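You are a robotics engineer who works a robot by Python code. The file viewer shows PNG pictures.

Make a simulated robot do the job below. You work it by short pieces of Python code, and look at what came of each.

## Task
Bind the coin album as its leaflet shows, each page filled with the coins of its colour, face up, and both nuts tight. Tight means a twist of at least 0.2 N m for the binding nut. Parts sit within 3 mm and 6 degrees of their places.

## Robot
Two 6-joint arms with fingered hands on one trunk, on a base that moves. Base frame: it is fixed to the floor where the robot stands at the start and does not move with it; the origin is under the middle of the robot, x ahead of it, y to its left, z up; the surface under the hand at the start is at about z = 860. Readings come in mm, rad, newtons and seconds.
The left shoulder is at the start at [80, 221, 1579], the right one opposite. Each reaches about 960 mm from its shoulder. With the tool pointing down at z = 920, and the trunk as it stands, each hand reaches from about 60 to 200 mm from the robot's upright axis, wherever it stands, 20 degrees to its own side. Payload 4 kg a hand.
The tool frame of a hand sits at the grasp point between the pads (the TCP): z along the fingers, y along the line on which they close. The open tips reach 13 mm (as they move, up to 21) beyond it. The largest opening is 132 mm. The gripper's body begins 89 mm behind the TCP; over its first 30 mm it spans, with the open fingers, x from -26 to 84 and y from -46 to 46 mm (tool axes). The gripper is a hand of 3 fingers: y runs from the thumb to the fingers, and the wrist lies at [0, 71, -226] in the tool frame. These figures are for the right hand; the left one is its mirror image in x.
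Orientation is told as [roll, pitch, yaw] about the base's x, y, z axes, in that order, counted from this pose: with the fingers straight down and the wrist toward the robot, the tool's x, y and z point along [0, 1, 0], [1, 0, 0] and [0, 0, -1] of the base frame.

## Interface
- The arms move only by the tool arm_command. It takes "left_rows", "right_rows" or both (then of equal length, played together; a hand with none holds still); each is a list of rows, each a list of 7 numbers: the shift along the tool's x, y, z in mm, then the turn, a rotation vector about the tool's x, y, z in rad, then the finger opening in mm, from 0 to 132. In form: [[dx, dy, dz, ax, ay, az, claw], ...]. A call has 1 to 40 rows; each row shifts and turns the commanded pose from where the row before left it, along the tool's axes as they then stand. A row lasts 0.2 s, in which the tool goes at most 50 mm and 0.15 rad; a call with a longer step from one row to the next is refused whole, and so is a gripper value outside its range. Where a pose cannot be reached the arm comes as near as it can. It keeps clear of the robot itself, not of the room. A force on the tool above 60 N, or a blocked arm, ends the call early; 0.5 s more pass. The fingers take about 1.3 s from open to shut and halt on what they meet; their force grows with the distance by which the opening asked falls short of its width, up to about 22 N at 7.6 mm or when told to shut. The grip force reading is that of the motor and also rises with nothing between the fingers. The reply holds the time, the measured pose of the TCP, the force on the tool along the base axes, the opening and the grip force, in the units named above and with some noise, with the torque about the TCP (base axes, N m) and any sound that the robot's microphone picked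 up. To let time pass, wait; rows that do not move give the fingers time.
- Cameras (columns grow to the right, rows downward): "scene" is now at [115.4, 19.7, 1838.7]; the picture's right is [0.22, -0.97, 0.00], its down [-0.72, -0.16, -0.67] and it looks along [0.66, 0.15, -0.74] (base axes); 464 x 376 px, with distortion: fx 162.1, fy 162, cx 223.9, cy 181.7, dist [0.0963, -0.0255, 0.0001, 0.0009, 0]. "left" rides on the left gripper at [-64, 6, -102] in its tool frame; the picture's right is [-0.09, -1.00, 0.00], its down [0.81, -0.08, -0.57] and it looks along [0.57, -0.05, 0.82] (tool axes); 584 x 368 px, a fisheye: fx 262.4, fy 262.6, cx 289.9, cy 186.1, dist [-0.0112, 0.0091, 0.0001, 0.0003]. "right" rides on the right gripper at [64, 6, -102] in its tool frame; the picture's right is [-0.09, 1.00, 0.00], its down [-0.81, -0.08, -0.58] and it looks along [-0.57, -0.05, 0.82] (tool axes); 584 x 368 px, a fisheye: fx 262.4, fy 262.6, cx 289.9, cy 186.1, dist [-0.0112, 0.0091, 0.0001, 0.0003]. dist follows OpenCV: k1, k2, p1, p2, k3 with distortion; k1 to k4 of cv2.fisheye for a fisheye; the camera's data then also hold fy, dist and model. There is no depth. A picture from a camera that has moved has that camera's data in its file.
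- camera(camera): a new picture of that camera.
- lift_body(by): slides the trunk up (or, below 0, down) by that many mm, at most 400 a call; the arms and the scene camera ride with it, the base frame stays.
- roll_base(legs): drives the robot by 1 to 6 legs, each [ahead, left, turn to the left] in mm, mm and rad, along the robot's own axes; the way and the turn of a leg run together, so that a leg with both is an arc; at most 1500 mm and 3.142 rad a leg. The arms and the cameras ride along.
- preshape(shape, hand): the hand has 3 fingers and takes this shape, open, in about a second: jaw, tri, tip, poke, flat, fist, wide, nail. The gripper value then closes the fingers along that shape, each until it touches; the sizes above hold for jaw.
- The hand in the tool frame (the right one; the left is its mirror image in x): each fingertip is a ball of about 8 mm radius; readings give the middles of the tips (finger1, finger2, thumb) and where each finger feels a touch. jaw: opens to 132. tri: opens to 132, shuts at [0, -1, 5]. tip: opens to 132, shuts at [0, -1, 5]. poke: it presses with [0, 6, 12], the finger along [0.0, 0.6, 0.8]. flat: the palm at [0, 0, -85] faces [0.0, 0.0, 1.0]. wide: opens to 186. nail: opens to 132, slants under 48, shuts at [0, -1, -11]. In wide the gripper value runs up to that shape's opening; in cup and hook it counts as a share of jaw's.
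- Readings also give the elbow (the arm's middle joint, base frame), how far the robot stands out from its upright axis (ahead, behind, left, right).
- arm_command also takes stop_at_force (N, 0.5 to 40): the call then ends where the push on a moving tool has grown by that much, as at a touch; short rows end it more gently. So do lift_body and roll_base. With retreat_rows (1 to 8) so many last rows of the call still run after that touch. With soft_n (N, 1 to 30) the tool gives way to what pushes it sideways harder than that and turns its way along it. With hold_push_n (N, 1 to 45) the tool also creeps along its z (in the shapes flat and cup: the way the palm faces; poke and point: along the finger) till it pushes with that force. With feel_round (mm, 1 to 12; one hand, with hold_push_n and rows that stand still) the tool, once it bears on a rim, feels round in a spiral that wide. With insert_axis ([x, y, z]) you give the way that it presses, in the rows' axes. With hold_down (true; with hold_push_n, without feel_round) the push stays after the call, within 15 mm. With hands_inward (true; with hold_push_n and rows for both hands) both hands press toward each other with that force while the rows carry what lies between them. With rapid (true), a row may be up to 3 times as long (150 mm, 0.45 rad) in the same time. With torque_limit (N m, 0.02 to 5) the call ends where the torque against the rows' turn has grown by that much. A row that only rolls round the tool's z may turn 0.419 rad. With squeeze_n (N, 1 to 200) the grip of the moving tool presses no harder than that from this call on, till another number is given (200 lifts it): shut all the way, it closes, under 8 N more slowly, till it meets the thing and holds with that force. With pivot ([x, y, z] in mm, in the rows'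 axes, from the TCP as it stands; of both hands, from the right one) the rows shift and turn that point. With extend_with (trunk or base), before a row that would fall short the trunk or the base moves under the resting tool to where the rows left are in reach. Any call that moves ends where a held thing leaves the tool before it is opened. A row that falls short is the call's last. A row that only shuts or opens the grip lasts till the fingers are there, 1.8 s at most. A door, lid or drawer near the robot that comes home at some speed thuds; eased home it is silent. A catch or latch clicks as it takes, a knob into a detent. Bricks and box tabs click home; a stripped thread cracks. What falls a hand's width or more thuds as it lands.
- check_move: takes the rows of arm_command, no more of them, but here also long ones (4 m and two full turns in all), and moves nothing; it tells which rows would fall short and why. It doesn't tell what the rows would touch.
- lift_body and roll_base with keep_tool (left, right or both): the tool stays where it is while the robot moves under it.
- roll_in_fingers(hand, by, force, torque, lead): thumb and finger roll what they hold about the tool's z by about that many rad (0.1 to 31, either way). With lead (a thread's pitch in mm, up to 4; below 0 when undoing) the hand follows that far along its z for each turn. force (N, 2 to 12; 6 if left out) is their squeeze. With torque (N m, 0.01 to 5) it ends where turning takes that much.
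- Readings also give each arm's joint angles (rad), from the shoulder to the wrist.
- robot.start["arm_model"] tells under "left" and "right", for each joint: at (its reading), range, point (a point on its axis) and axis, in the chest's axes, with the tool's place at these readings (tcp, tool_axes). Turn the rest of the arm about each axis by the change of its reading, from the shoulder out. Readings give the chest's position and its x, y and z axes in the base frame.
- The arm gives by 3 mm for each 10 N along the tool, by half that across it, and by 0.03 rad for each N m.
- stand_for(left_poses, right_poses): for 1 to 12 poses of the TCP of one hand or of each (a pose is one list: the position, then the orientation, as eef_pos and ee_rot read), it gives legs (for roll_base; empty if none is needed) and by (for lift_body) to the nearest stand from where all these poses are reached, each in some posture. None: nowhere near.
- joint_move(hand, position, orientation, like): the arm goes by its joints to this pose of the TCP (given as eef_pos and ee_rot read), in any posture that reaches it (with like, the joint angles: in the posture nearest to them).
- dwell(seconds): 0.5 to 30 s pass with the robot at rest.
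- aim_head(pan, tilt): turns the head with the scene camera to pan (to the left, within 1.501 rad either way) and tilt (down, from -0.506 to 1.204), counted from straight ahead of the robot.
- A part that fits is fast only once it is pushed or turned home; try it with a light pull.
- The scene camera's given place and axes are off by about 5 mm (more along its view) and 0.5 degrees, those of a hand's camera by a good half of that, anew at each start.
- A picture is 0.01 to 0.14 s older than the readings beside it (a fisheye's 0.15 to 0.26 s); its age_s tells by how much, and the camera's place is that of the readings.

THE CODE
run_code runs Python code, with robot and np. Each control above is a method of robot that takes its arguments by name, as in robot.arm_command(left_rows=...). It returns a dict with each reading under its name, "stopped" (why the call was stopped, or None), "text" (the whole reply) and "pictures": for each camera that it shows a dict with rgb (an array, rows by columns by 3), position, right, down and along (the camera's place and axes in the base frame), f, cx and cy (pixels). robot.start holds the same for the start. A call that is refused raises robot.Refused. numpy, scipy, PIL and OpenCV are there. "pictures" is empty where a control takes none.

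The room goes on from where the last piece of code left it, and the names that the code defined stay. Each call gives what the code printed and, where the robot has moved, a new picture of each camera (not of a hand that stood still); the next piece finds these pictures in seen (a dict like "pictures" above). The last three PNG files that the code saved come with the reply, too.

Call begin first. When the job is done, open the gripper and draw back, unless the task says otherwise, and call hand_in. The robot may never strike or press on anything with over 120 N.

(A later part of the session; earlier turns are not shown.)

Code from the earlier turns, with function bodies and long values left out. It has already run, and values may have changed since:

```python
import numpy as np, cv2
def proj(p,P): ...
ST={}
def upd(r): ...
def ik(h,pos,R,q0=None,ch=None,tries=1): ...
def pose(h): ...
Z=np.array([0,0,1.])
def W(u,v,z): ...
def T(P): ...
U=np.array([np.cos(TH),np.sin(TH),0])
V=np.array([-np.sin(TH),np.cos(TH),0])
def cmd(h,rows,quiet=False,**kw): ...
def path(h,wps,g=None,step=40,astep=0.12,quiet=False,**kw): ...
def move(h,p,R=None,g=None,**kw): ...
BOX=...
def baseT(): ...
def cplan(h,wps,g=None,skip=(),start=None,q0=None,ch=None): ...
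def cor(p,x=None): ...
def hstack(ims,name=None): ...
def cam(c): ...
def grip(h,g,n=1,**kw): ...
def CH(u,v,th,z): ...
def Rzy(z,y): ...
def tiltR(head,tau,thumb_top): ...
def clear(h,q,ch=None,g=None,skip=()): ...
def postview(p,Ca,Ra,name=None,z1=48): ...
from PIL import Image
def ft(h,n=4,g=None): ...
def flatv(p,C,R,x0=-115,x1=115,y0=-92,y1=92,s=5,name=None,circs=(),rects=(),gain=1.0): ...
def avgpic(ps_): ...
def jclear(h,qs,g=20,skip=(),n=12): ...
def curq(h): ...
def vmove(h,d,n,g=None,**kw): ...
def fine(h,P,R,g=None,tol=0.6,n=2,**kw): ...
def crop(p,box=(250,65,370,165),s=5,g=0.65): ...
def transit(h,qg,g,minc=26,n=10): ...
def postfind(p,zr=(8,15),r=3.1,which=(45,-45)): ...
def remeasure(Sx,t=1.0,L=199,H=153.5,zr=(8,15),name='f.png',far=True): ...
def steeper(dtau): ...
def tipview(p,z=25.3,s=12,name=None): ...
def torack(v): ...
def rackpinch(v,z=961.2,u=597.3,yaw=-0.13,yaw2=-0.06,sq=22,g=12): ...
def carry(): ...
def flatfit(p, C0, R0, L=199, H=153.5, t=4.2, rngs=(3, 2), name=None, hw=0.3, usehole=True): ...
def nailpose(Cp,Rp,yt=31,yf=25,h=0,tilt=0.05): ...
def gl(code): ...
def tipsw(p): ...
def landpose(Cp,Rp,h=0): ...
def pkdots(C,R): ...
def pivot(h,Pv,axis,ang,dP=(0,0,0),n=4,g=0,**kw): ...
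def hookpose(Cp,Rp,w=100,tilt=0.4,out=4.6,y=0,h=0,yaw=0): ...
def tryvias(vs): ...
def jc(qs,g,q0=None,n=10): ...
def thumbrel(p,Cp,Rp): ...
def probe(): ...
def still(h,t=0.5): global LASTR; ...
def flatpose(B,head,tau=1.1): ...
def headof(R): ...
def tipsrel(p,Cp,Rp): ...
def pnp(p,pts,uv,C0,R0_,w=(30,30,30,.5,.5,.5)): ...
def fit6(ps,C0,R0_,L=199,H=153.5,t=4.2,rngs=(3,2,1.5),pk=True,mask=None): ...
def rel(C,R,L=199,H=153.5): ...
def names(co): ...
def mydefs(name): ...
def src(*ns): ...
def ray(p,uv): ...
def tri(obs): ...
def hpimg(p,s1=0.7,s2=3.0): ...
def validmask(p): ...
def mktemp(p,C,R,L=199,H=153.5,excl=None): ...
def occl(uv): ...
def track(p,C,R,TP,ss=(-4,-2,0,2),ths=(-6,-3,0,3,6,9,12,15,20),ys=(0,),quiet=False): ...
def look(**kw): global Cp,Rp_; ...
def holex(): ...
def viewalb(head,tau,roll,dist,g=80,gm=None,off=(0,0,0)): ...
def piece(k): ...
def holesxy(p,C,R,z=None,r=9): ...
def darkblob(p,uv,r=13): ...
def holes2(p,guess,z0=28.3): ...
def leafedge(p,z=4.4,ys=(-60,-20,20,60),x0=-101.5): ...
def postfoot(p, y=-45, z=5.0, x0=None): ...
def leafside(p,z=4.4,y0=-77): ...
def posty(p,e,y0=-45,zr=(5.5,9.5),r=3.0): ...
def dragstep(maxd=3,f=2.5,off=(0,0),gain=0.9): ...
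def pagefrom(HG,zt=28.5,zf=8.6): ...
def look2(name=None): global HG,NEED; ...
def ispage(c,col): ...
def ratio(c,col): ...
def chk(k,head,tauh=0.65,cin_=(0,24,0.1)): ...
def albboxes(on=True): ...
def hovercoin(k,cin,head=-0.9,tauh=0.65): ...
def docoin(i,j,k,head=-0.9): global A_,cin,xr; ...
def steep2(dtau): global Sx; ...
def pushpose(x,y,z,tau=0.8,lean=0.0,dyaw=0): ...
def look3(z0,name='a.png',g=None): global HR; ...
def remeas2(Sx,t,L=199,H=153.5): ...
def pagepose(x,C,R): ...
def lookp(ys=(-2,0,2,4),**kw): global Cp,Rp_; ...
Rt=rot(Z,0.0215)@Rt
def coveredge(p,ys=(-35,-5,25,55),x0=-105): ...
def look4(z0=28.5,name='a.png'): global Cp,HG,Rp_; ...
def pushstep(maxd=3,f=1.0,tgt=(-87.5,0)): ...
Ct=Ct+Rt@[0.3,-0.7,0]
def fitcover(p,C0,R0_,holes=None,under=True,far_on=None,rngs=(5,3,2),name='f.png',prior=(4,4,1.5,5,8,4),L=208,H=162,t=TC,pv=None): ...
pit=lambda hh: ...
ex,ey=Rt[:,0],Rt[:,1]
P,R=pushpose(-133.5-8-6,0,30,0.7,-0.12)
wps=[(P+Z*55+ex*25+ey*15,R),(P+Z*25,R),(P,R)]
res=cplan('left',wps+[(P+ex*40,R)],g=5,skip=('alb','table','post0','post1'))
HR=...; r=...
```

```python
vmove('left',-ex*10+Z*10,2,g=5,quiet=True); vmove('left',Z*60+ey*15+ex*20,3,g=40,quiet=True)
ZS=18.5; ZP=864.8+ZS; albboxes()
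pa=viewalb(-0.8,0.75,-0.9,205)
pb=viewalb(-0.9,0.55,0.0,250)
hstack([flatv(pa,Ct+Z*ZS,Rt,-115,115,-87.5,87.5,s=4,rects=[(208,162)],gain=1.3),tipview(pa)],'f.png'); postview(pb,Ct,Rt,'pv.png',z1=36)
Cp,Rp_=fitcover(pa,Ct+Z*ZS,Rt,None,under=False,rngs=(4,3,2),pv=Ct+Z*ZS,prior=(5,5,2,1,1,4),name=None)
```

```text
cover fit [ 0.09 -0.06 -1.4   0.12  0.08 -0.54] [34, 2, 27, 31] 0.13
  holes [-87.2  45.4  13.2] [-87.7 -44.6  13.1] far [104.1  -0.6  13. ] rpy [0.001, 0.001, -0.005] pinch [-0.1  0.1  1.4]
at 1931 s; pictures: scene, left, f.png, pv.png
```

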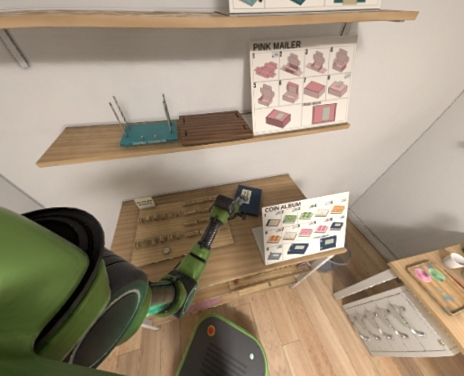

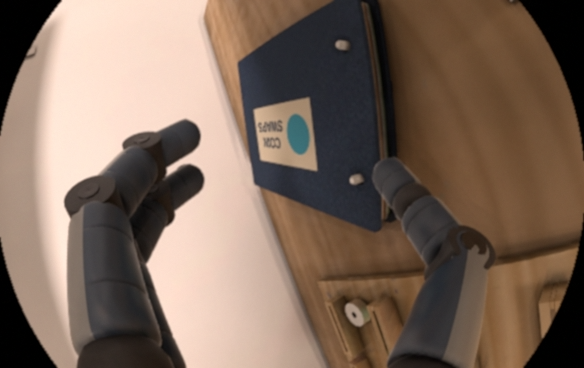

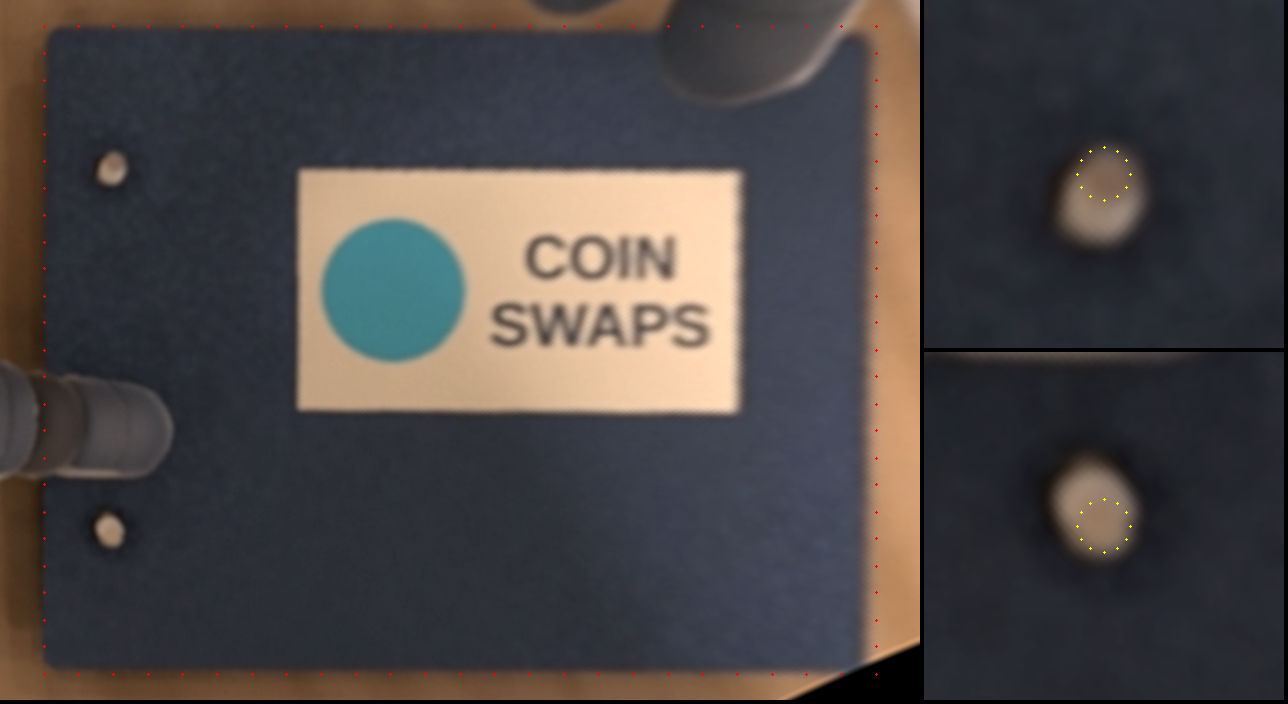

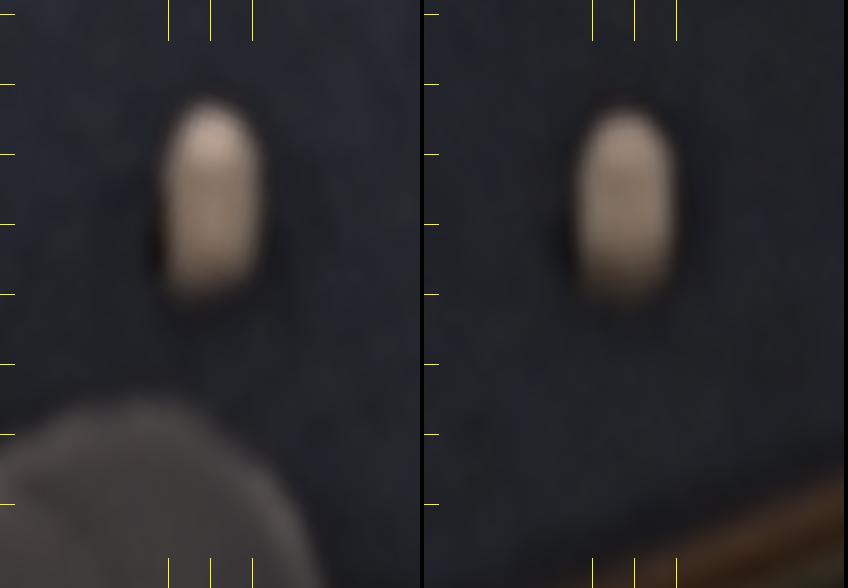

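```python
src('pose','move','vmove','path','transit','jgo','cplan','ik','clear','CH','drive','lift_to','grip','cmd','ft','tiltR','nailpose','viewalb','cam','still','avgpic')
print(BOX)
```

```text
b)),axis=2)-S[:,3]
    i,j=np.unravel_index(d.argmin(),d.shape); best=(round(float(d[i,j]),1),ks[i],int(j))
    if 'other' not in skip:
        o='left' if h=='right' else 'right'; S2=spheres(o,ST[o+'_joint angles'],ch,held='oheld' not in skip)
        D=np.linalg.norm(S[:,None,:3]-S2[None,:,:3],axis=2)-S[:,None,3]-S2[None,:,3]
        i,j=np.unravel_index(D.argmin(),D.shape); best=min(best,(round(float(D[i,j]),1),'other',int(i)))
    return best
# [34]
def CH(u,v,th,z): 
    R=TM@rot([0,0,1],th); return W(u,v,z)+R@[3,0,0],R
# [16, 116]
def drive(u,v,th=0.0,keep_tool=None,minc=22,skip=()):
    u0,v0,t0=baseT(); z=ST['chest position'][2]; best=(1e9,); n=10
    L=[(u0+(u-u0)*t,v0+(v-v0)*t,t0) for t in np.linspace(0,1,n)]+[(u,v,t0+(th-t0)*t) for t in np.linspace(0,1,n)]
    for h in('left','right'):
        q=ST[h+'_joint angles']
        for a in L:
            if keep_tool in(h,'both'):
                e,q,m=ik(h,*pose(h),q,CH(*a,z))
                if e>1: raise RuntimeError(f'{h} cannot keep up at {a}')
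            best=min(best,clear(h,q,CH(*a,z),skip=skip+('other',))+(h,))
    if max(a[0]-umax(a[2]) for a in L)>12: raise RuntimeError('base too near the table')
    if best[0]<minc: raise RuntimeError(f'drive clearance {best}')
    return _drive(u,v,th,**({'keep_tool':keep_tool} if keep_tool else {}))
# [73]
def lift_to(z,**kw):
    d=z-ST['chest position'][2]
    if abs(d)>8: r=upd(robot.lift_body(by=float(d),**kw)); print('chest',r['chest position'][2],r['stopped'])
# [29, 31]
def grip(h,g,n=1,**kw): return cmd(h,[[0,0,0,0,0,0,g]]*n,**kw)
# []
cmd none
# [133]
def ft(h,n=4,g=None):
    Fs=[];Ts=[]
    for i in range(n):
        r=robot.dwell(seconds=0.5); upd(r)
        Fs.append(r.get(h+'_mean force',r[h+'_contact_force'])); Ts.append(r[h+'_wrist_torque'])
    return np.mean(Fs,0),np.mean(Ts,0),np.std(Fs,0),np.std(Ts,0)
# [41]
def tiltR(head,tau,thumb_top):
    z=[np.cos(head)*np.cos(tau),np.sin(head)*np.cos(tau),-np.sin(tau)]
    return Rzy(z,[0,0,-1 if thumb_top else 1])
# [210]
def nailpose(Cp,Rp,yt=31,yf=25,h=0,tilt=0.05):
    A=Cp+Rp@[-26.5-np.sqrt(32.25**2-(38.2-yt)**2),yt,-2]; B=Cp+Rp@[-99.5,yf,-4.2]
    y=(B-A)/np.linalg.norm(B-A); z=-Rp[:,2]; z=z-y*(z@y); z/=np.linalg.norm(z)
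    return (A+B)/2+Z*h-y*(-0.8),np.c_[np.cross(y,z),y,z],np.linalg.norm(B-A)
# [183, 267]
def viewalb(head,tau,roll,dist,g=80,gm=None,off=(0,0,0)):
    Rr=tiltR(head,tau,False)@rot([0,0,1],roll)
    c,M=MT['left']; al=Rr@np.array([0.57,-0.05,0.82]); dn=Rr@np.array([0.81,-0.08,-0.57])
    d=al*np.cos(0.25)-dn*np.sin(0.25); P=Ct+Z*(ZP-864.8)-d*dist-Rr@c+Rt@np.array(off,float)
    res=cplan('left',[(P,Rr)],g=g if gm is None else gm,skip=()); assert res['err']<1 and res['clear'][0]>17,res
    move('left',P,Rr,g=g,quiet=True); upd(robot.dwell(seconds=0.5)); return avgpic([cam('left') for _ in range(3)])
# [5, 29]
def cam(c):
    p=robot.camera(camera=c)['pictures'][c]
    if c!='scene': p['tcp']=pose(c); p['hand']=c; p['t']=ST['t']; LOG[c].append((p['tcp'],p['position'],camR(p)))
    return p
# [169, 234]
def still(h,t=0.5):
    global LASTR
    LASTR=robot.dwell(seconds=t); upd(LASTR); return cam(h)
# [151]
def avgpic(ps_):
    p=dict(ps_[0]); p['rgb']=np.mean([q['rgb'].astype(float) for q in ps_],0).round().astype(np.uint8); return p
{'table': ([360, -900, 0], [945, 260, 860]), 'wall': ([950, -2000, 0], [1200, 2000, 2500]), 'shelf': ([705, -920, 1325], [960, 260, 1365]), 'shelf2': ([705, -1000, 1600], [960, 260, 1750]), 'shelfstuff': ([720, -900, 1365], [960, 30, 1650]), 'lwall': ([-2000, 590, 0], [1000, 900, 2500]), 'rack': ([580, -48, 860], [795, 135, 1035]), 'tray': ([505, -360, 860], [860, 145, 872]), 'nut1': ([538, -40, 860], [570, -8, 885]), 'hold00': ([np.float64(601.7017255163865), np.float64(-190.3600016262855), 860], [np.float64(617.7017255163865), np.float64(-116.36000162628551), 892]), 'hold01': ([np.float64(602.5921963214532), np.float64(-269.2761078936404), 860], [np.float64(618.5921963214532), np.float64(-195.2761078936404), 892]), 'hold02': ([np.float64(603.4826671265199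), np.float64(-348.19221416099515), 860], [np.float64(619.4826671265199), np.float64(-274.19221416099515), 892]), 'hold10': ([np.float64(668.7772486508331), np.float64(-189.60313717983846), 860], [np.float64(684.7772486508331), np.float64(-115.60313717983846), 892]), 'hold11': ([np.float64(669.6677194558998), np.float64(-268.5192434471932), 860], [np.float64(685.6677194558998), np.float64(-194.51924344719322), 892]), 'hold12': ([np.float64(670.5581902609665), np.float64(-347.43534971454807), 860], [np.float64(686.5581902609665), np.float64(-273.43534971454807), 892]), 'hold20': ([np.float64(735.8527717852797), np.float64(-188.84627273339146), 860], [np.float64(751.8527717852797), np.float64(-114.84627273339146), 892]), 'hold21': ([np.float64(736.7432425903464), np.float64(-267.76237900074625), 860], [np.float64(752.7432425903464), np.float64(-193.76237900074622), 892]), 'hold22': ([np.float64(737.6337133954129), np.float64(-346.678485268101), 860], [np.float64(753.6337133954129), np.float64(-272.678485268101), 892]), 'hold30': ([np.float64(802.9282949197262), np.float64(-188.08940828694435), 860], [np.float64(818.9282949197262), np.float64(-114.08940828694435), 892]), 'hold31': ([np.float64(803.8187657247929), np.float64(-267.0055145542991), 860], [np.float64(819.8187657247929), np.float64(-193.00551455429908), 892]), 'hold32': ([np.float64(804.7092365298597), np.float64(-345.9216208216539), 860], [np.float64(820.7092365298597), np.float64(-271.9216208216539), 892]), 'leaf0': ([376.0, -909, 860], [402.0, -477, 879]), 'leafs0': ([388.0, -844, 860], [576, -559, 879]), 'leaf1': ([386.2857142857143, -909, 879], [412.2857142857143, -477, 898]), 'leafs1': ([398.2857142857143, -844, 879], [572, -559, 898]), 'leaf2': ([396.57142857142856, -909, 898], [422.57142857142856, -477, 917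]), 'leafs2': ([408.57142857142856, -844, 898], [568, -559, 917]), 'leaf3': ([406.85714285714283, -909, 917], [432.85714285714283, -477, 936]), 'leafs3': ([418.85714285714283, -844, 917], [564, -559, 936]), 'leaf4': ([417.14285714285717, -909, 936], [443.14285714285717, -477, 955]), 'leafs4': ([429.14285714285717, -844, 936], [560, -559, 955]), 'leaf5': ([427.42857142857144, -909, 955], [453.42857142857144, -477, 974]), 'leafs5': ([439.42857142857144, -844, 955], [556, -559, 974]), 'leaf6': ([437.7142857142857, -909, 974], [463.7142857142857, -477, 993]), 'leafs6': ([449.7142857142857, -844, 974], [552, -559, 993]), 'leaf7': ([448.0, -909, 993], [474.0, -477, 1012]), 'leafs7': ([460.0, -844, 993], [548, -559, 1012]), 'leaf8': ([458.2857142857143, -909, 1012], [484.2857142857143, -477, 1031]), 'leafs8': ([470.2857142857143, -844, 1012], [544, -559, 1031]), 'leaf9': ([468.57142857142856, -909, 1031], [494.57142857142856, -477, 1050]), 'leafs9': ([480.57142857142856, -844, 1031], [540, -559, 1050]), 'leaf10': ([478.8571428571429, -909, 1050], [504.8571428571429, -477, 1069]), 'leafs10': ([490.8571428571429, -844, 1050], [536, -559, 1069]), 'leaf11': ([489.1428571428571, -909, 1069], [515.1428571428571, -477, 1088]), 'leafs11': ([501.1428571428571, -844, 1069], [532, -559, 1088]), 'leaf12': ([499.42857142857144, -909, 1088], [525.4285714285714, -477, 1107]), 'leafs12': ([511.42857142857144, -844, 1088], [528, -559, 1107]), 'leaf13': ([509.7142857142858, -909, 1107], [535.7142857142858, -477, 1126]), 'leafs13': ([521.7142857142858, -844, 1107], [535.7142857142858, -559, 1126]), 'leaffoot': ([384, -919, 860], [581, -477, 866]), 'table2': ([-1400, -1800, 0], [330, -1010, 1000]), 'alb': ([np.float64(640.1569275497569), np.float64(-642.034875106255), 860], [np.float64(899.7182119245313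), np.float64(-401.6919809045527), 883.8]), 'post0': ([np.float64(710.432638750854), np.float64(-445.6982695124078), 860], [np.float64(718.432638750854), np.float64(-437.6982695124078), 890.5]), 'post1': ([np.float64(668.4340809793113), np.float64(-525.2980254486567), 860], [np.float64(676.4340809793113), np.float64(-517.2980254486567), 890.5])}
at 1931 s; pictures: none, as the robot has not moved
```

```python
src('pose','move','vmove','path','transit','jgo','cplan','ik')
print(curq('left') if 'curq' in globals() else '', pose('left'), baseT())
```

```text
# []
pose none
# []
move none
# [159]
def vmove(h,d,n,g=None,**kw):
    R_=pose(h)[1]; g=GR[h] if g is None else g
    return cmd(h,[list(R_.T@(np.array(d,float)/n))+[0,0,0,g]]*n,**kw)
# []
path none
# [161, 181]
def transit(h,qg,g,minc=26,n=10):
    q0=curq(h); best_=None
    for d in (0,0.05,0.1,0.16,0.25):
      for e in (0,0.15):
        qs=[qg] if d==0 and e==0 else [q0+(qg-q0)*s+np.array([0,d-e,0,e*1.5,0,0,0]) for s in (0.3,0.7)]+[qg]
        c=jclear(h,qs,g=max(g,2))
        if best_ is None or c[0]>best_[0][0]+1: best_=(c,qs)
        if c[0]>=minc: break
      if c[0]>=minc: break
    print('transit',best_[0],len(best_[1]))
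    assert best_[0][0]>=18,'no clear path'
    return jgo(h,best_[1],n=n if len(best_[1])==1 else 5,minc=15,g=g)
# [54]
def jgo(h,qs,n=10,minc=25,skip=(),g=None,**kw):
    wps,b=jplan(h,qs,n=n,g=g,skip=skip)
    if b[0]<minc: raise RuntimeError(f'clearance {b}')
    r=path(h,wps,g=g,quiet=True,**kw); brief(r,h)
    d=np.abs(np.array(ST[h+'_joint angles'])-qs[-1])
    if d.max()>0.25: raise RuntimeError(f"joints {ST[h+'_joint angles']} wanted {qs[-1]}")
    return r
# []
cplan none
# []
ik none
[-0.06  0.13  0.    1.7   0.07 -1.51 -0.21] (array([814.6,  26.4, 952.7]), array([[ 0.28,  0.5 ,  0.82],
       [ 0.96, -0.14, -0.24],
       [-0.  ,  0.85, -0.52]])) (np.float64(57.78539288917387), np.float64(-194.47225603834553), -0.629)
at 1931 s; pictures: none, as the robot has not moved
```

```python
src('cor','tpose','tipsw','proj','bp','ray','tri','flatv','crop','postview','tipview','fitcover','albboxes','spheres','upd','Rzy','pickp')
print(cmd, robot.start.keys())
```

```text
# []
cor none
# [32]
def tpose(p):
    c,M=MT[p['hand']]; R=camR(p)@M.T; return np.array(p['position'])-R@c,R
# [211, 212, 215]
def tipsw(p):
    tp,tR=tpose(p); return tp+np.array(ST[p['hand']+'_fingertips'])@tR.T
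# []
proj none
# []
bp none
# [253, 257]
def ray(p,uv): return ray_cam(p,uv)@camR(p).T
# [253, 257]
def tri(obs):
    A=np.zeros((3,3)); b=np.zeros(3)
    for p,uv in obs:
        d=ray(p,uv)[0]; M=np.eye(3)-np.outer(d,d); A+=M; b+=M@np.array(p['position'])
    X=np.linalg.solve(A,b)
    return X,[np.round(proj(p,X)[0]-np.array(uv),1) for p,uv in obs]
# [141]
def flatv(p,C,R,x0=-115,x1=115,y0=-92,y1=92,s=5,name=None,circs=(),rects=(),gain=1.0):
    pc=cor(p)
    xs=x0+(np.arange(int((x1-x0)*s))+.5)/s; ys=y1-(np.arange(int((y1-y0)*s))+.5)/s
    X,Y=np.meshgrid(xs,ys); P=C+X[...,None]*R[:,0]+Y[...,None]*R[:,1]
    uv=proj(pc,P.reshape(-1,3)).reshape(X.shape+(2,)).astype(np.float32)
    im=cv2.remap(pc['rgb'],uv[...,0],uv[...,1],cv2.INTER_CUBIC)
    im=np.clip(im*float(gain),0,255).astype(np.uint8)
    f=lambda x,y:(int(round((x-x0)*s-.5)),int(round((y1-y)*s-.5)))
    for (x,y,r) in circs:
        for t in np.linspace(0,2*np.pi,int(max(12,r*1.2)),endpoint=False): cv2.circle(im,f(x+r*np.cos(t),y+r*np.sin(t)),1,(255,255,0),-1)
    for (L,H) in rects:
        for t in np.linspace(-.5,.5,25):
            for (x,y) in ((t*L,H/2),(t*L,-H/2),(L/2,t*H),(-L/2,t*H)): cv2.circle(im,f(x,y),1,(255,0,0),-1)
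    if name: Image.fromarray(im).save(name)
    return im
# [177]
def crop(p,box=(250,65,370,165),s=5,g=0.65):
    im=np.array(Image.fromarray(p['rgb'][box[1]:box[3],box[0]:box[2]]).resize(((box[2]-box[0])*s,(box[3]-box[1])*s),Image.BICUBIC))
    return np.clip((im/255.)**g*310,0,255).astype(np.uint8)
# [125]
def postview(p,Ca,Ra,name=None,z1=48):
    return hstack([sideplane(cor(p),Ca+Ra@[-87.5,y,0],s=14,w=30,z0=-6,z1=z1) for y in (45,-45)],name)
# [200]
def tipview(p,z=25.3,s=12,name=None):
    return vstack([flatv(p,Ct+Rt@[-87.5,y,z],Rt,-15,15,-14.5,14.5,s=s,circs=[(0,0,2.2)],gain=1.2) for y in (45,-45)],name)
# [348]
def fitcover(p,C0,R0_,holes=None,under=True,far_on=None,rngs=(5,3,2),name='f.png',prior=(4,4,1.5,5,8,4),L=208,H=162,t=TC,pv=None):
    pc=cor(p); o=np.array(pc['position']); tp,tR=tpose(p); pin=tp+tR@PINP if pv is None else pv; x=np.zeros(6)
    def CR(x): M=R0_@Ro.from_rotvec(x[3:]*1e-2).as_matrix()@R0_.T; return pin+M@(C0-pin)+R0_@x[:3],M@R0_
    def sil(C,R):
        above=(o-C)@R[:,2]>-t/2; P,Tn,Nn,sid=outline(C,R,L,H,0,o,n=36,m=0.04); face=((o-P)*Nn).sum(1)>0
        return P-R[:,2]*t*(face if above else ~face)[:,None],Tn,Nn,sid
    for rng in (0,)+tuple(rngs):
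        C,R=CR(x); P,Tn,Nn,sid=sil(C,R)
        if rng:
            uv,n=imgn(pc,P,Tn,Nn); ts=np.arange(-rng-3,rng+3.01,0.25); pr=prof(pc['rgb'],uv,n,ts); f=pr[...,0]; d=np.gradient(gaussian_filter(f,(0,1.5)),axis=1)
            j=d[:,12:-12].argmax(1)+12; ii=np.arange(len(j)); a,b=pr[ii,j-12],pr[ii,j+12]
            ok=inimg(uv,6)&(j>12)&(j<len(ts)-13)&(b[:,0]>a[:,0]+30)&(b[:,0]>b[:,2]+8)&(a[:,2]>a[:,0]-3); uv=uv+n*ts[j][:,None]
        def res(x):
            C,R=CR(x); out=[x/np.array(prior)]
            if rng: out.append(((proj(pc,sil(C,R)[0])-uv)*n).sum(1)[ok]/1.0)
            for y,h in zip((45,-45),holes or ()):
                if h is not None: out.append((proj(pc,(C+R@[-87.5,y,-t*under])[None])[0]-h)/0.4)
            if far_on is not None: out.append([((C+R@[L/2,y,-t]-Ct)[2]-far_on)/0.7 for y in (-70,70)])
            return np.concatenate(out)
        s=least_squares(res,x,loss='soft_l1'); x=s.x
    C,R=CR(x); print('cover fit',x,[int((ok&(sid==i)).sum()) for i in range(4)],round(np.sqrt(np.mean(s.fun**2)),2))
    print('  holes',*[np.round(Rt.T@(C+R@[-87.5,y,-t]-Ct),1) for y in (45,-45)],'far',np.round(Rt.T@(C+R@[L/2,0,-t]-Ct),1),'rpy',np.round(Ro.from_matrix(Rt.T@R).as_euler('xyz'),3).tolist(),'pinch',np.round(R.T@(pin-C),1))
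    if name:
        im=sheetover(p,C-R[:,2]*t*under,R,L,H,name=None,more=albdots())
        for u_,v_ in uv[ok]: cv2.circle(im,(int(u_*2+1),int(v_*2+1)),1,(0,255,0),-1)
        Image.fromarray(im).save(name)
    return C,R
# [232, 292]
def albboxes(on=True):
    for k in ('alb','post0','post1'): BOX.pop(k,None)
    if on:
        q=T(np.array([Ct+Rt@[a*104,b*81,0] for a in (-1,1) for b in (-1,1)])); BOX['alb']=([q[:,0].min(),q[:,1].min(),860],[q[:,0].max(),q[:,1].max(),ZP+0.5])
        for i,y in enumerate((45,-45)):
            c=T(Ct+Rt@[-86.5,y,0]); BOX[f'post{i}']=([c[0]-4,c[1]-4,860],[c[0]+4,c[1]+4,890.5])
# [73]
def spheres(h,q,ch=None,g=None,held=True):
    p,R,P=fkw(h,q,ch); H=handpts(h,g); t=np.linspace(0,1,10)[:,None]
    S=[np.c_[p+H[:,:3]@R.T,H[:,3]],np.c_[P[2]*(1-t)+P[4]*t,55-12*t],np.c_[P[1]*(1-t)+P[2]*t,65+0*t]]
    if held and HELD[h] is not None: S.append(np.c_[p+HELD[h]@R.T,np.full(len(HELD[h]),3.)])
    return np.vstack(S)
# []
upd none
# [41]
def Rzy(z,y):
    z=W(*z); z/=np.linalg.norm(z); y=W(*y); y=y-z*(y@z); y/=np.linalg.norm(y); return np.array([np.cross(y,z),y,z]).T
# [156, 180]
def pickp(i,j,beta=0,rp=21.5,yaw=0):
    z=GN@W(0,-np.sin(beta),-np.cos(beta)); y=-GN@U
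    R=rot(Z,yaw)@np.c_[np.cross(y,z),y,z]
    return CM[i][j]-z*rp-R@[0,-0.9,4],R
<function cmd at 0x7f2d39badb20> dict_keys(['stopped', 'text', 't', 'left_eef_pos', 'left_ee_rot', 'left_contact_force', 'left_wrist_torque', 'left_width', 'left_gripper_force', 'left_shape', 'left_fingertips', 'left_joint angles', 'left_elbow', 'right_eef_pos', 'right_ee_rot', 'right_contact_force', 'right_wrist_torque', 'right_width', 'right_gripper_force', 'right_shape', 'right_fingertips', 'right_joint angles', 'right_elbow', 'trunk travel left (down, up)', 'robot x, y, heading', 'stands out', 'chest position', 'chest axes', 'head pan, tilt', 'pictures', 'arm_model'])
at 1931 s; pictures: none, as the robot has not moved
```

```python
import os, glob
print(sorted(glob.glob('*.png'),key=os.path.getmtime), os.getcwd())
print(ST['head pan, tilt'])
p=cam('scene'); Image.fromarray(p['rgb']).resize((464*2,376*2),Image.BICUBIC).save('s.png')
p=still('left'); Image.fromarray(p['rgb']).resize((584*2,368*2),Image.BICUBIC).save('l.png')
```

```text
['c.png', 'pv0.png', 'fit.png', 's.png', 'f0.png', 'f2.png', 'l.png', 'z.png', 'pick.png', 'hover.png', 'land.png', 'done.png', 'g.png', 'r.png', 'b.png', 'a.png', 'f.png', 'pv.png'] /workdir/runs/start0
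[0.398, 0.801]
at 1932 s; pictures: scene, s.png, l.png
```

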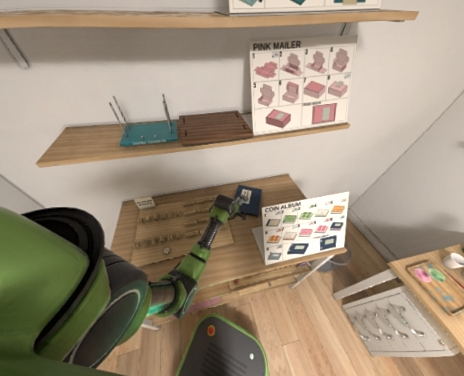

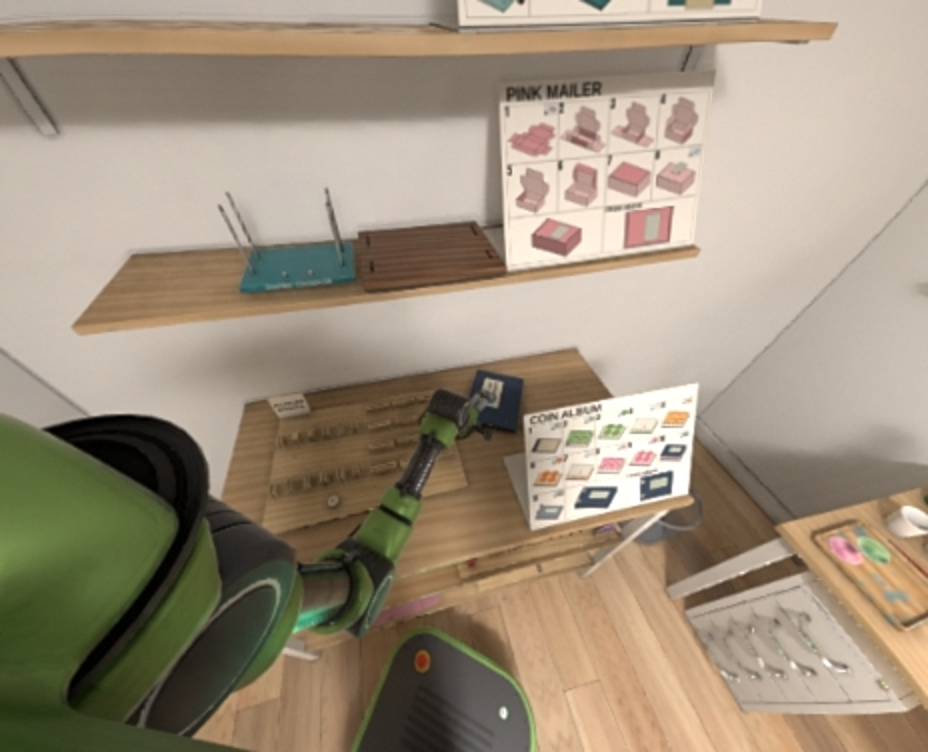

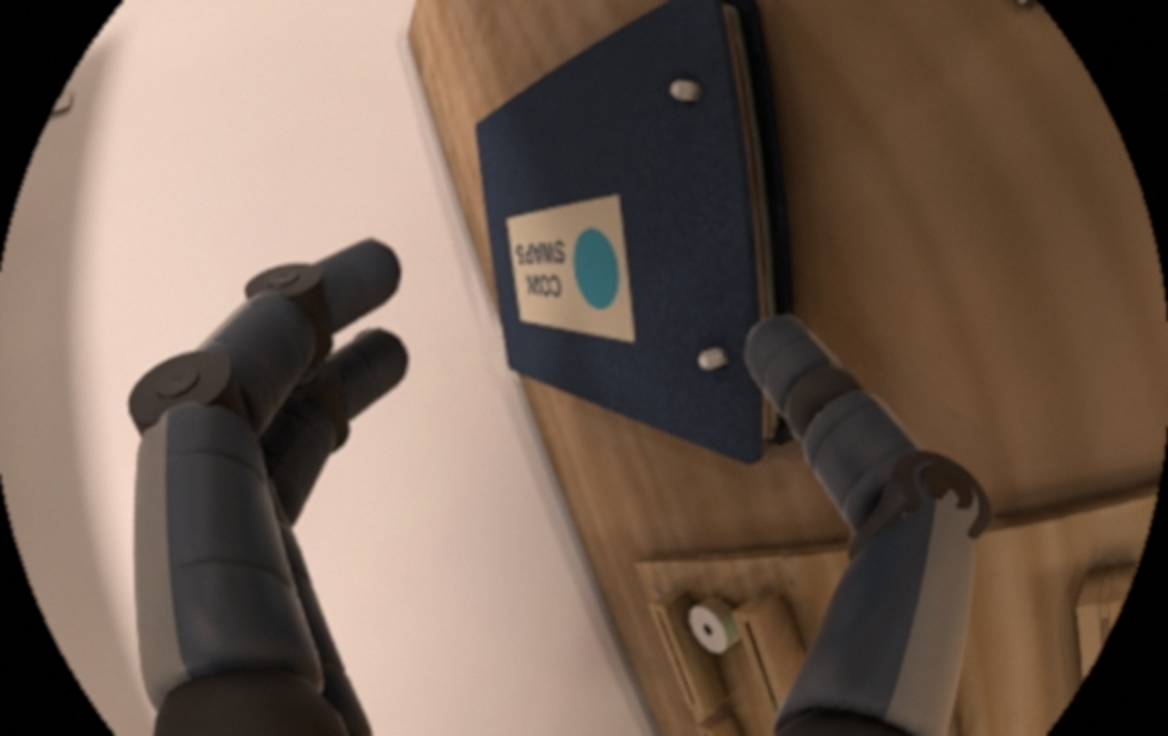

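```python
am=robot.start['arm_model']['left']
print(am if not isinstance(am,dict) else {k:v for k,v in am.items()})
def downR(head): return tiltR(head,np.pi/2-1e-6,False) if False else Rzy([0,0,-1],[np.cos(head),np.sin(head),0])
POST=[Ct+Rt@[-87.5,y,0] for y in (45,-45)]
print([T(p_) for p_ in POST])
print(ST['trunk travel left (down, up)'],ST['chest position'])
def scan(h,P,ch,heads,seeds,g=40,skip=('other','alb','post0','post1','nut1','tray')):
    out=[]
    for hd_ in heads:
        best=None
        for s in seeds:
            e,q,m=ik(h,P,downR(hd_),np.array(s,float),ch)
            if e<1:
                c=clear(h,q,ch,skip=skip)
                if best is None or m>best[0]: best=(m,c,q)
        out.append((hd_,best))
    return out
seeds=[[0,0.3,0,2,0,-1.6,-2.7],[0,0.3,0,2,0,-1.6,1.5],[0,0.3,0,2,0,-1.6,0]]
ch=CH(58,-194,-0.63,1400)
for i,P in enumerate(POST):
    for hd_,b in scan('left',P+Z*30,ch,np.arange(-3.0,3.2,0.4),seeds):
        print(i,round(hd_,1),None if b is None else (round(b[0],2),b[1],np.round(b[2],2).tolist()))
```

```text
{'at': [0.71384, 0.55851, 0.0, 0.9231, -0.47927, -1.99823, -0.79866], 'range': [[-1.8675, 1.8675], [-1.15192, 2.16421], [0.0, 0.0], [0.03491, 2.56563], [-2.86234, 2.86234], [-2.00713, 2.00713], [-3.00197, 3.00197]], 'point': [[74.6, 219.5, 104.2], [75.0, 219.5, 0.6], [120.3, 258.7, -94.7], [250.5, 371.0, -296.6], [330.5, 440.2, -343.9], [505.6, 591.9, -363.9], [460.9, 591.9, -417.7]], 'axis': [[-0.0032, -0.0008, 1.0], [0.6547, -0.7559, 0.0015], [0.0, 0.0, 0.0], [0.6547, -0.7559, 0.0015], [-0.7531, -0.6522, 0.0861], [0.5514, -0.6972, -0.4581], [0.6386, -0.0004, 0.7695]], 'slides': [False, False, False, False, False, False, False], 'tcp': [436.1, 592.0, -589.9], 'tool_axes': [[-0.0002, 1.0, 0.0008], [1.0, 0.0002, 0.0054], [0.0054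, 0.0008, -1.0]]}
[array([ 713.55, -441.23,  864.8 ]), array([ 671.55, -520.83,  864.8 ])]
[-702.0, 138.0] [159.7, -120.0, 1450.4]
0 -3.0 (np.float64(0.66), (21.8, 'table', 0), [-0.15, 0.49, 0.0, 1.28, -0.55, -1.35, -2.21])
0 -2.6 (np.float64(0.46), (21.8, 'table', 0), [-0.17, 0.57, 0.0, 1.15, -0.68, -1.54, -1.84])
0 -2.2 (np.float64(0.26), (21.8, 'table', 0), [-0.17, 0.67, 0.0, 0.98, -0.7, -1.75, -1.49])
0 -1.8 (np.float64(0.1), (21.8, 'table', 0), [-0.16, 0.78, 0.0, 0.78, -0.62, -1.91, -1.12])
0 -1.4 (np.float64(0.0), (21.8, 'table', 0), [-0.13, 0.9, 0.0, 0.55, -0.44, -2.0, -0.72])
0 -1.0 (np.float64(0.06), (21.9, 'table', 2), [-0.09, 1.07, 0.0, 0.21, -0.19, -1.95, -0.29])
0 -0.6 None
0 -0.2 (np.float64(0.01), (21.8, 'table', 0), [-0.01, 0.99, 0.0, 0.38, 0.3, -2.0, 0.47])
0 0.2 (np.float64(0.03), (21.8, 'table', 0), [0.03, 0.85, 0.0, 0.65, 0.53, -1.98, 0.89])
0 0.6 (np.float64(0.16), (21.8, 'table', 0), [0.05, 0.73, 0.0, 0.87, -2.48, 1.85, -1.86])
0 1.0 (np.float64(0.35), (21.8, 'table', 0), [0.06, 0.62, 0.0, 1.06, -2.44, 1.66, -1.5])
0 1.4 (np.float64(0.55), (21.8, 'table', 0), [0.05, 0.53, 0.0, 1.22, 0.64, -1.46, 2.0])
0 1.8 (np.float64(0.61), (21.8, 'table', 0), [0.02, 0.46, 0.0, 1.33, 0.47, -1.27, 2.39])
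0 2.2 (np.float64(0.17), (21.8, 'table', 0), [-0.02, 0.42, 0.0, 1.39, 0.2, -1.15, 2.83])
0 2.6 (np.float64(0.04), (21.8, 'table', 0), [-0.08, 0.42, 0.0, 1.4, -0.12, -1.13, -2.97])
0 3.0 (np.float64(0.5), (21.8, 'table', 0), [-0.12, 0.45, 0.0, 1.35, -0.4, -1.23, -2.5])
1 -3.0 (np.float64(0.64), (-24.3, 'leaf13', 29), [-0.3, 0.59, 0.0, 1.11, -0.61, -1.37, -2.05])
1 -2.6 (np.float64(0.44), (-32.4, 'leaf13', 28), [-0.31, 0.69, 0.0, 0.94, -0.69, -1.56, -1.68])
1 -2.2 (np.float64(0.27), (-20.7, 'leaf13', 27), [-0.31, 0.82, 0.0, 0.71, -0.67, -1.73, -1.31])
1 -1.8 (np.float64(0.18), (15.3, 'leaf13', 27), [-0.29, 1.07, 0.0, 0.21, -0.53, -1.74, -0.85])
1 -1.4 None
1 -1.0 None
1 -0.6 None
1 -0.2 None
1 0.2 (np.float64(0.22), (21.8, 'table', 0), [-0.11, 0.99, 0.0, 0.37, 0.56, -1.79, 0.94])
1 0.6 (np.float64(0.29), (21.8, 'table', 0), [-0.09, 0.8, 0.0, 0.75, 0.68, -1.71, 1.36])
1 1.0 (np.float64(0.47), (21.8, 'table', 0), [-0.09, 0.67, 0.0, 0.97, 0.69, -1.54, 1.73])
1 1.4 (np.float64(0.67), (21.8, 'table', 0), [-0.1, 0.58, 0.0, 1.13, 0.59, -1.34, 2.11])
1 1.8 (np.float64(0.48), (21.8, 'table', 0), [-0.14, 0.52, 0.0, 1.24, 0.39, -1.17, 2.52])
1 2.2 (np.float64(0.0), (21.8, 'table', 0), [-0.18, 0.49, 0.0, 1.29, 0.09, -1.09, 3.0])
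1 2.6 (np.float64(0.21), (10.6, 'leaf13', 30), [-0.23, 0.49, 0.0, 1.27, -0.23, -1.11, -2.79])
1 3.0 (np.float64(0.67), (-13.4, 'leaf13', 29), [-0.28, 0.54, 0.0, 1.2, -0.49, -1.24, -2.33])
at 1932 s; pictures: none, as the robot has not moved
```

```python
NA=W(778,-325,882)
for z in (1450,1400,1370):
    ch=CH(*baseT(),z)
    print(z,'right park',clear('right',curq('right'),ch,skip=('other',)),'left now',clear('left',curq('left'),ch,skip=('other',)))
    for hz in (10,80):
      for hd_,b in scan('left',NA+Z*hz,ch,[1.0,1.3,1.57,1.8],seeds[1:2],skip=('other','tray','table')+tuple(k for k in BOX if k.startswith('hold'))):
        print('  ',hz,round(hd_,2),None if b is None else (round(b[0],2),b[1],np.round(b[2],2).tolist()))
```

```text
1450 right park (304.1, 'table2', 1) left now (20.6, 'alb', 2)
   10 1.0 (np.float64(0.35), (28.4, 'alb', 2), [0.29, 0.67, 0.0, 0.83, 0.68, -1.66, 1.35])
   10 1.3 (np.float64(0.49), (22.6, 'alb', 2), [0.29, 0.58, 0.0, 0.98, 0.7, -1.52, 1.62])
   10 1.57 (np.float64(0.63), (20.9, 'alb', 2), [0.28, 0.51, 0.0, 1.09, 0.66, -1.38, 1.86])
   10 1.8 (np.float64(0.75), (22.1, 'alb', 2), [0.27, 0.47, 0.0, 1.17, 0.6, -1.26, 2.08])
   80 1.0 (np.float64(0.18), (73.7, 'alb', 2), [0.29, 0.65, 0.0, 1.07, 0.7, -1.83, 1.49])
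   80 1.3 (np.float64(0.33), (71.3, 'alb', 2), [0.29, 0.58, 0.0, 1.19, 0.7, -1.68, 1.75])
   80 1.57 (np.float64(0.47), (70.6, 'alb', 2), [0.28, 0.52, 0.0, 1.28, 0.65, -1.54, 1.99])
   80 1.8 (np.float64(0.58), (71.1, 'alb', 2), [0.27, 0.48, 0.0, 1.35, 0.57, -1.42, 2.2])
1400 right park (304.1, 'table2', 1) left now (-11.0, 'alb', 5)
   10 1.0 (np.float64(0.22), (28.4, 'alb', 2), [0.29, 0.65, 0.0, 1.01, 0.7, -1.78, 1.45])
   10 1.3 (np.float64(0.37), (22.6, 'alb', 2), [0.29, 0.57, 0.0, 1.14, 0.7, -1.63, 1.72])
   10 1.57 (np.float64(0.51), (20.9, 'alb', 2), [0.28, 0.51, 0.0, 1.23, 0.65, -1.49, 1.95])
   10 1.8 (np.float64(0.63), (22.1, 'alb', 2), [0.27, 0.47, 0.0, 1.31, 0.58, -1.38, 2.17])
   80 1.0 (np.float64(0.08), (73.7, 'alb', 2), [0.29, 0.66, 0.0, 1.18, 0.73, -1.93, 1.58])
   80 1.3 (np.float64(0.23), (71.3, 'alb', 2), [0.29, 0.6, 0.0, 1.29, 0.71, -1.78, 1.84])
   80 1.57 (np.float64(0.37), (70.6, 'alb', 2), [0.28, 0.55, 0.0, 1.39, 0.65, -1.64, 2.06])
   80 1.8 (np.float64(0.47), (71.1, 'alb', 2), [0.27, 0.51, 0.0, 1.45, 0.56, -1.53, 2.27])
1370 right park (304.1, 'table2', 1) left now (-13.0, 'table', 8)
   10 1.0 (np.float64(0.16), (28.4, 'alb', 2), [0.29, 0.65, 0.0, 1.09, 0.71, -1.85, 1.51])
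   10 1.3 (np.float64(0.31), (22.6, 'alb', 2), [0.29, 0.58, 0.0, 1.21, 0.7, -1.7, 1.77])
   10 1.57 (np.float64(0.45), (20.9, 'alb', 2), [0.28, 0.52, 0.0, 1.31, 0.65, -1.56, 2.0])
   10 1.8 (np.float64(0.56), (22.1, 'alb', 2), [0.27, 0.48, 0.0, 1.37, 0.57, -1.45, 2.21])
   80 1.0 (np.float64(0.02), (73.7, 'alb', 2), [0.29, 0.68, 0.0, 1.24, 0.75, -1.98, 1.64])
   80 1.3 (np.float64(0.18), (71.3, 'alb', 2), [0.29, 0.62, 0.0, 1.35, 0.73, -1.83, 1.89])
   80 1.57 (np.float64(0.31), (70.6, 'alb', 2), [0.28, 0.57, 0.0, 1.43, 0.66, -1.7, 2.11])
   80 1.8 (np.float64(0.41), (71.1, 'alb', 2), [0.27, 0.53, 0.0, 1.5, 0.56, -1.6, 2.31])
at 1932 s; pictures: none, as the robot has not moved
```

```python
P,R=pose('left')
move('left',P+Z*50,R,g=80,quiet=True)
e,q,m=ik('left',NA+Z*70,downR(1.57),np.array([0.28,0.52,0,1.28,0.65,-1.54,1.99]))
print(e,q,m,jclear('left',[q],g=80))
transit('left',q,80)
p=still('left'); Image.fromarray(p['rgb']).resize((584*2,368*2),Image.BICUBIC).save('l.png')
print(T(pose('left')[0]),curq('left'))
```

```text
3.255084186788431e-13 [ 0.26  0.52  0.    1.25  0.65 -1.5   1.98] 0.5027851390596965 (48.4, 'hold22', 0)
transit (48.4, 'hold22', 0) 1
t=1939.9 left T=[ 778.6 -324.9  952.9] rpy=[0.001, -0.006, 1.571] F=[0.3 0.3 0.6] w=80.6 gf=0.0 
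[ 778.69 -324.78  953.3 ] [ 0.26  0.52  0.    1.28  0.64 -1.52  1.99]
at 1940 s; pictures: scene, left, l.png
```

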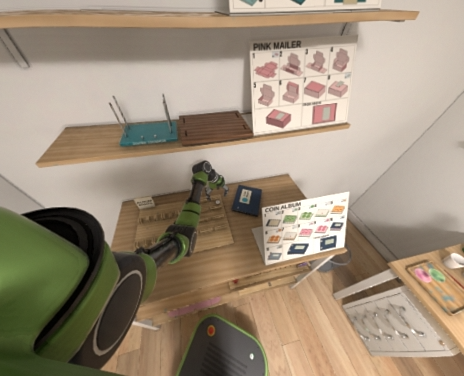

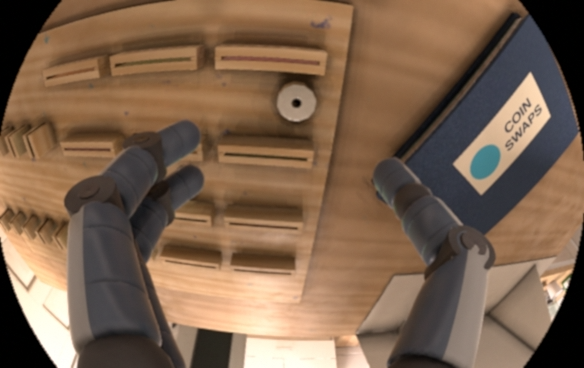

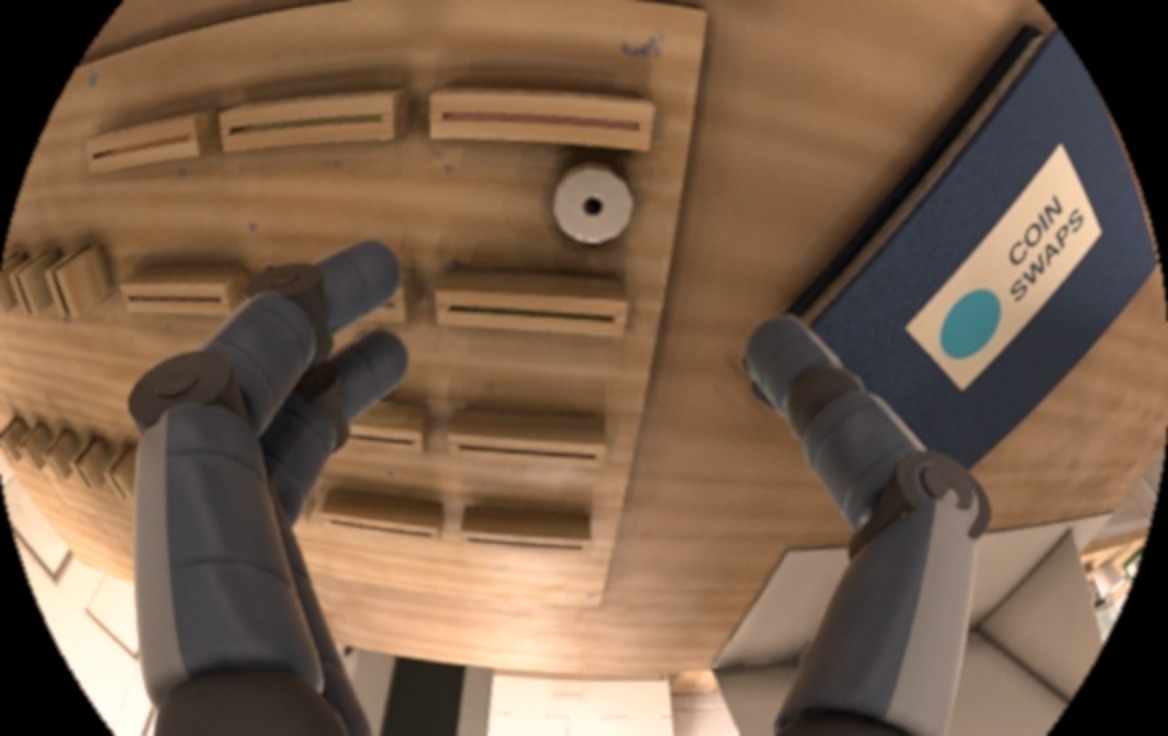

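```python
pA=avgpic([cam('left') for _ in range(3)])
RT_=np.c_[U,V,Z]
im0=flatv(pA,W(778,-325,882),RT_,-45,45,-40,40,s=8,circs=[(0,0,13),(0,0,3)],gain=1.1)
ims=[]
for sh in ('tip','nail'):
    upd(robot.preshape(shape=sh,hand='left'))
    for g in (40,26):
        grip('left',g,3,quiet=True); p=still('left')
        print(sh,g,ST['left_width'],np.round(ST['left_fingertips'],1).tolist())
        ims.append(crop(p,(170,60,420,300),s=2,g=0.8))
Image.fromarray(im0).save('a.png'); hstack(ims,'b.png');
```

```text
tip 40 38.3 [[-12.1, 27.7, 5.7], [12.3, 28.1, 4.9], [0.1, -28.4, 4.1]]
tip 26 25.3 [[-11.9, 20.6, 5.0], [12.1, 21.3, 4.4], [0.1, -21.8, 2.9]]
nail 40 39.2 [[-12.5, 28.0, -11.9], [11.7, 27.5, -10.2], [-0.2, -29.3, -11.6]]
nail 26 26.7 [[-10.9, 21.4, -11.5], [11.8, 20.9, -10.7], [0.4, -22.5, -12.3]]
at 1951 s; pictures: scene, left, a.png
```

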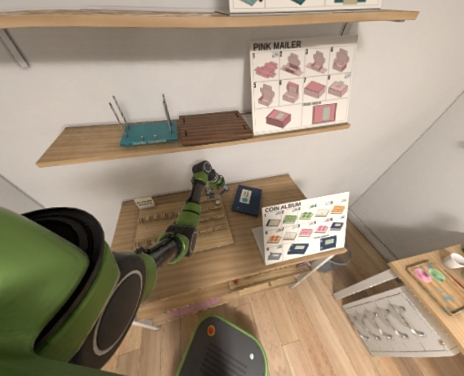

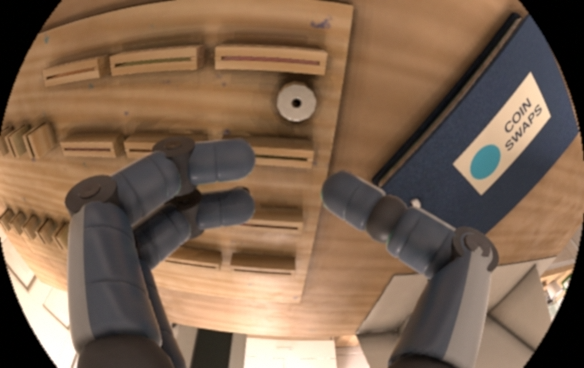

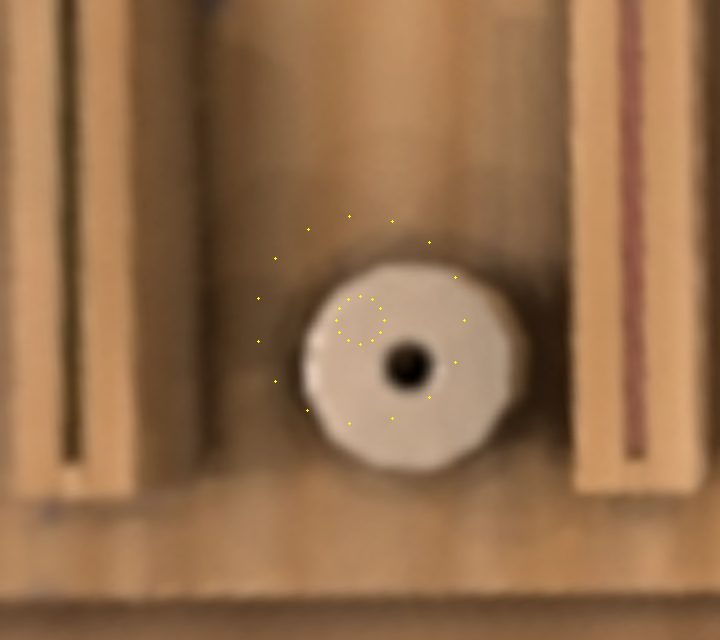

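```python
src('darkblob')
upd(robot.preshape(shape='tip',hand='left')); grip('left',70,2,quiet=True)
def holec(p,X,r=4):
    pc=cor(p); uv=proj(pc,X[None])[0]; g=pc['rgb'].astype(float).sum(2); u0,v0=np.round(uv).astype(int)
    from scipy.ndimage import gaussian_filter as gf
    w=gf(g,1.0)[v0-9:v0+10,u0-9:u0+10]; j=np.unravel_index(w.argmin(),w.shape); u0+=j[1]-9; v0+=j[0]-9
    yy,xx=np.mgrid[-r-2:r+3,-r-2:r+3]; w=g[v0-r-2:v0+r+3,u0-r-2:u0+r+3]; bg=np.median(w[np.hypot(xx,yy)>r+1]); a=np.clip(0.5*(bg+w.min())-w+0.15*(bg-w.min()),0,None)*(np.hypot(xx,yy)<=r+2)
    return pc,np.array([u0+(a*xx).sum()/a.sum(),v0+(a*yy).sum()/a.sum()])
NA=W(784,-330.7,882); obs=[holec(pA,NA)]; ps=[]
for (du,dv,dz) in ((45,0,55),(-45,-20,60),(0,0,35)):
    P=NA+W(du,dv,dz)
    res=cplan('left',[(P,downR(1.72))],g=70,skip=()); print(res['err'],res['clear'])
    assert res['clear'][0]>12
    move('left',P,downR(1.72),g=70,quiet=True); still('left'); p=avgpic([cam('left') for _ in range(2)]); ps.append(p); obs.append(holec(p,NA))
X,rs=tri(obs); print(T(X),rs)
Image.fromarray(hstack([flatv(p,X,RT_,-40,40,-30,30,s=6,circs=[(0,0,13),(0,0,3)],gain=1.1) for p in ps],None)).save('a.png')
```

```text
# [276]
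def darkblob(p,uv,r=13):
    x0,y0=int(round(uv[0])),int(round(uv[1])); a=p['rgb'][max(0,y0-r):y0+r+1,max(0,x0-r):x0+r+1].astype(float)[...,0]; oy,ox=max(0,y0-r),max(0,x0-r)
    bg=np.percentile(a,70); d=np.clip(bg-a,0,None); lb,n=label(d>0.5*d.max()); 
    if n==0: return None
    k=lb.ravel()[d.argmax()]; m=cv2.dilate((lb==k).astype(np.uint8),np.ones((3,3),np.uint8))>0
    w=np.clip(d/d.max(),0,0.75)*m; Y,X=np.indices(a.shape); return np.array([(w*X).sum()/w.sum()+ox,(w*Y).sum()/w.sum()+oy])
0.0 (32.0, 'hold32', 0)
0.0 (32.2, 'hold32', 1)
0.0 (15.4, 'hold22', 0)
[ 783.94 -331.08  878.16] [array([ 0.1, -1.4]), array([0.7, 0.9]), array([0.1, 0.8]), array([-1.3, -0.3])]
at 1959 s; pictures: scene, left, a.png
```

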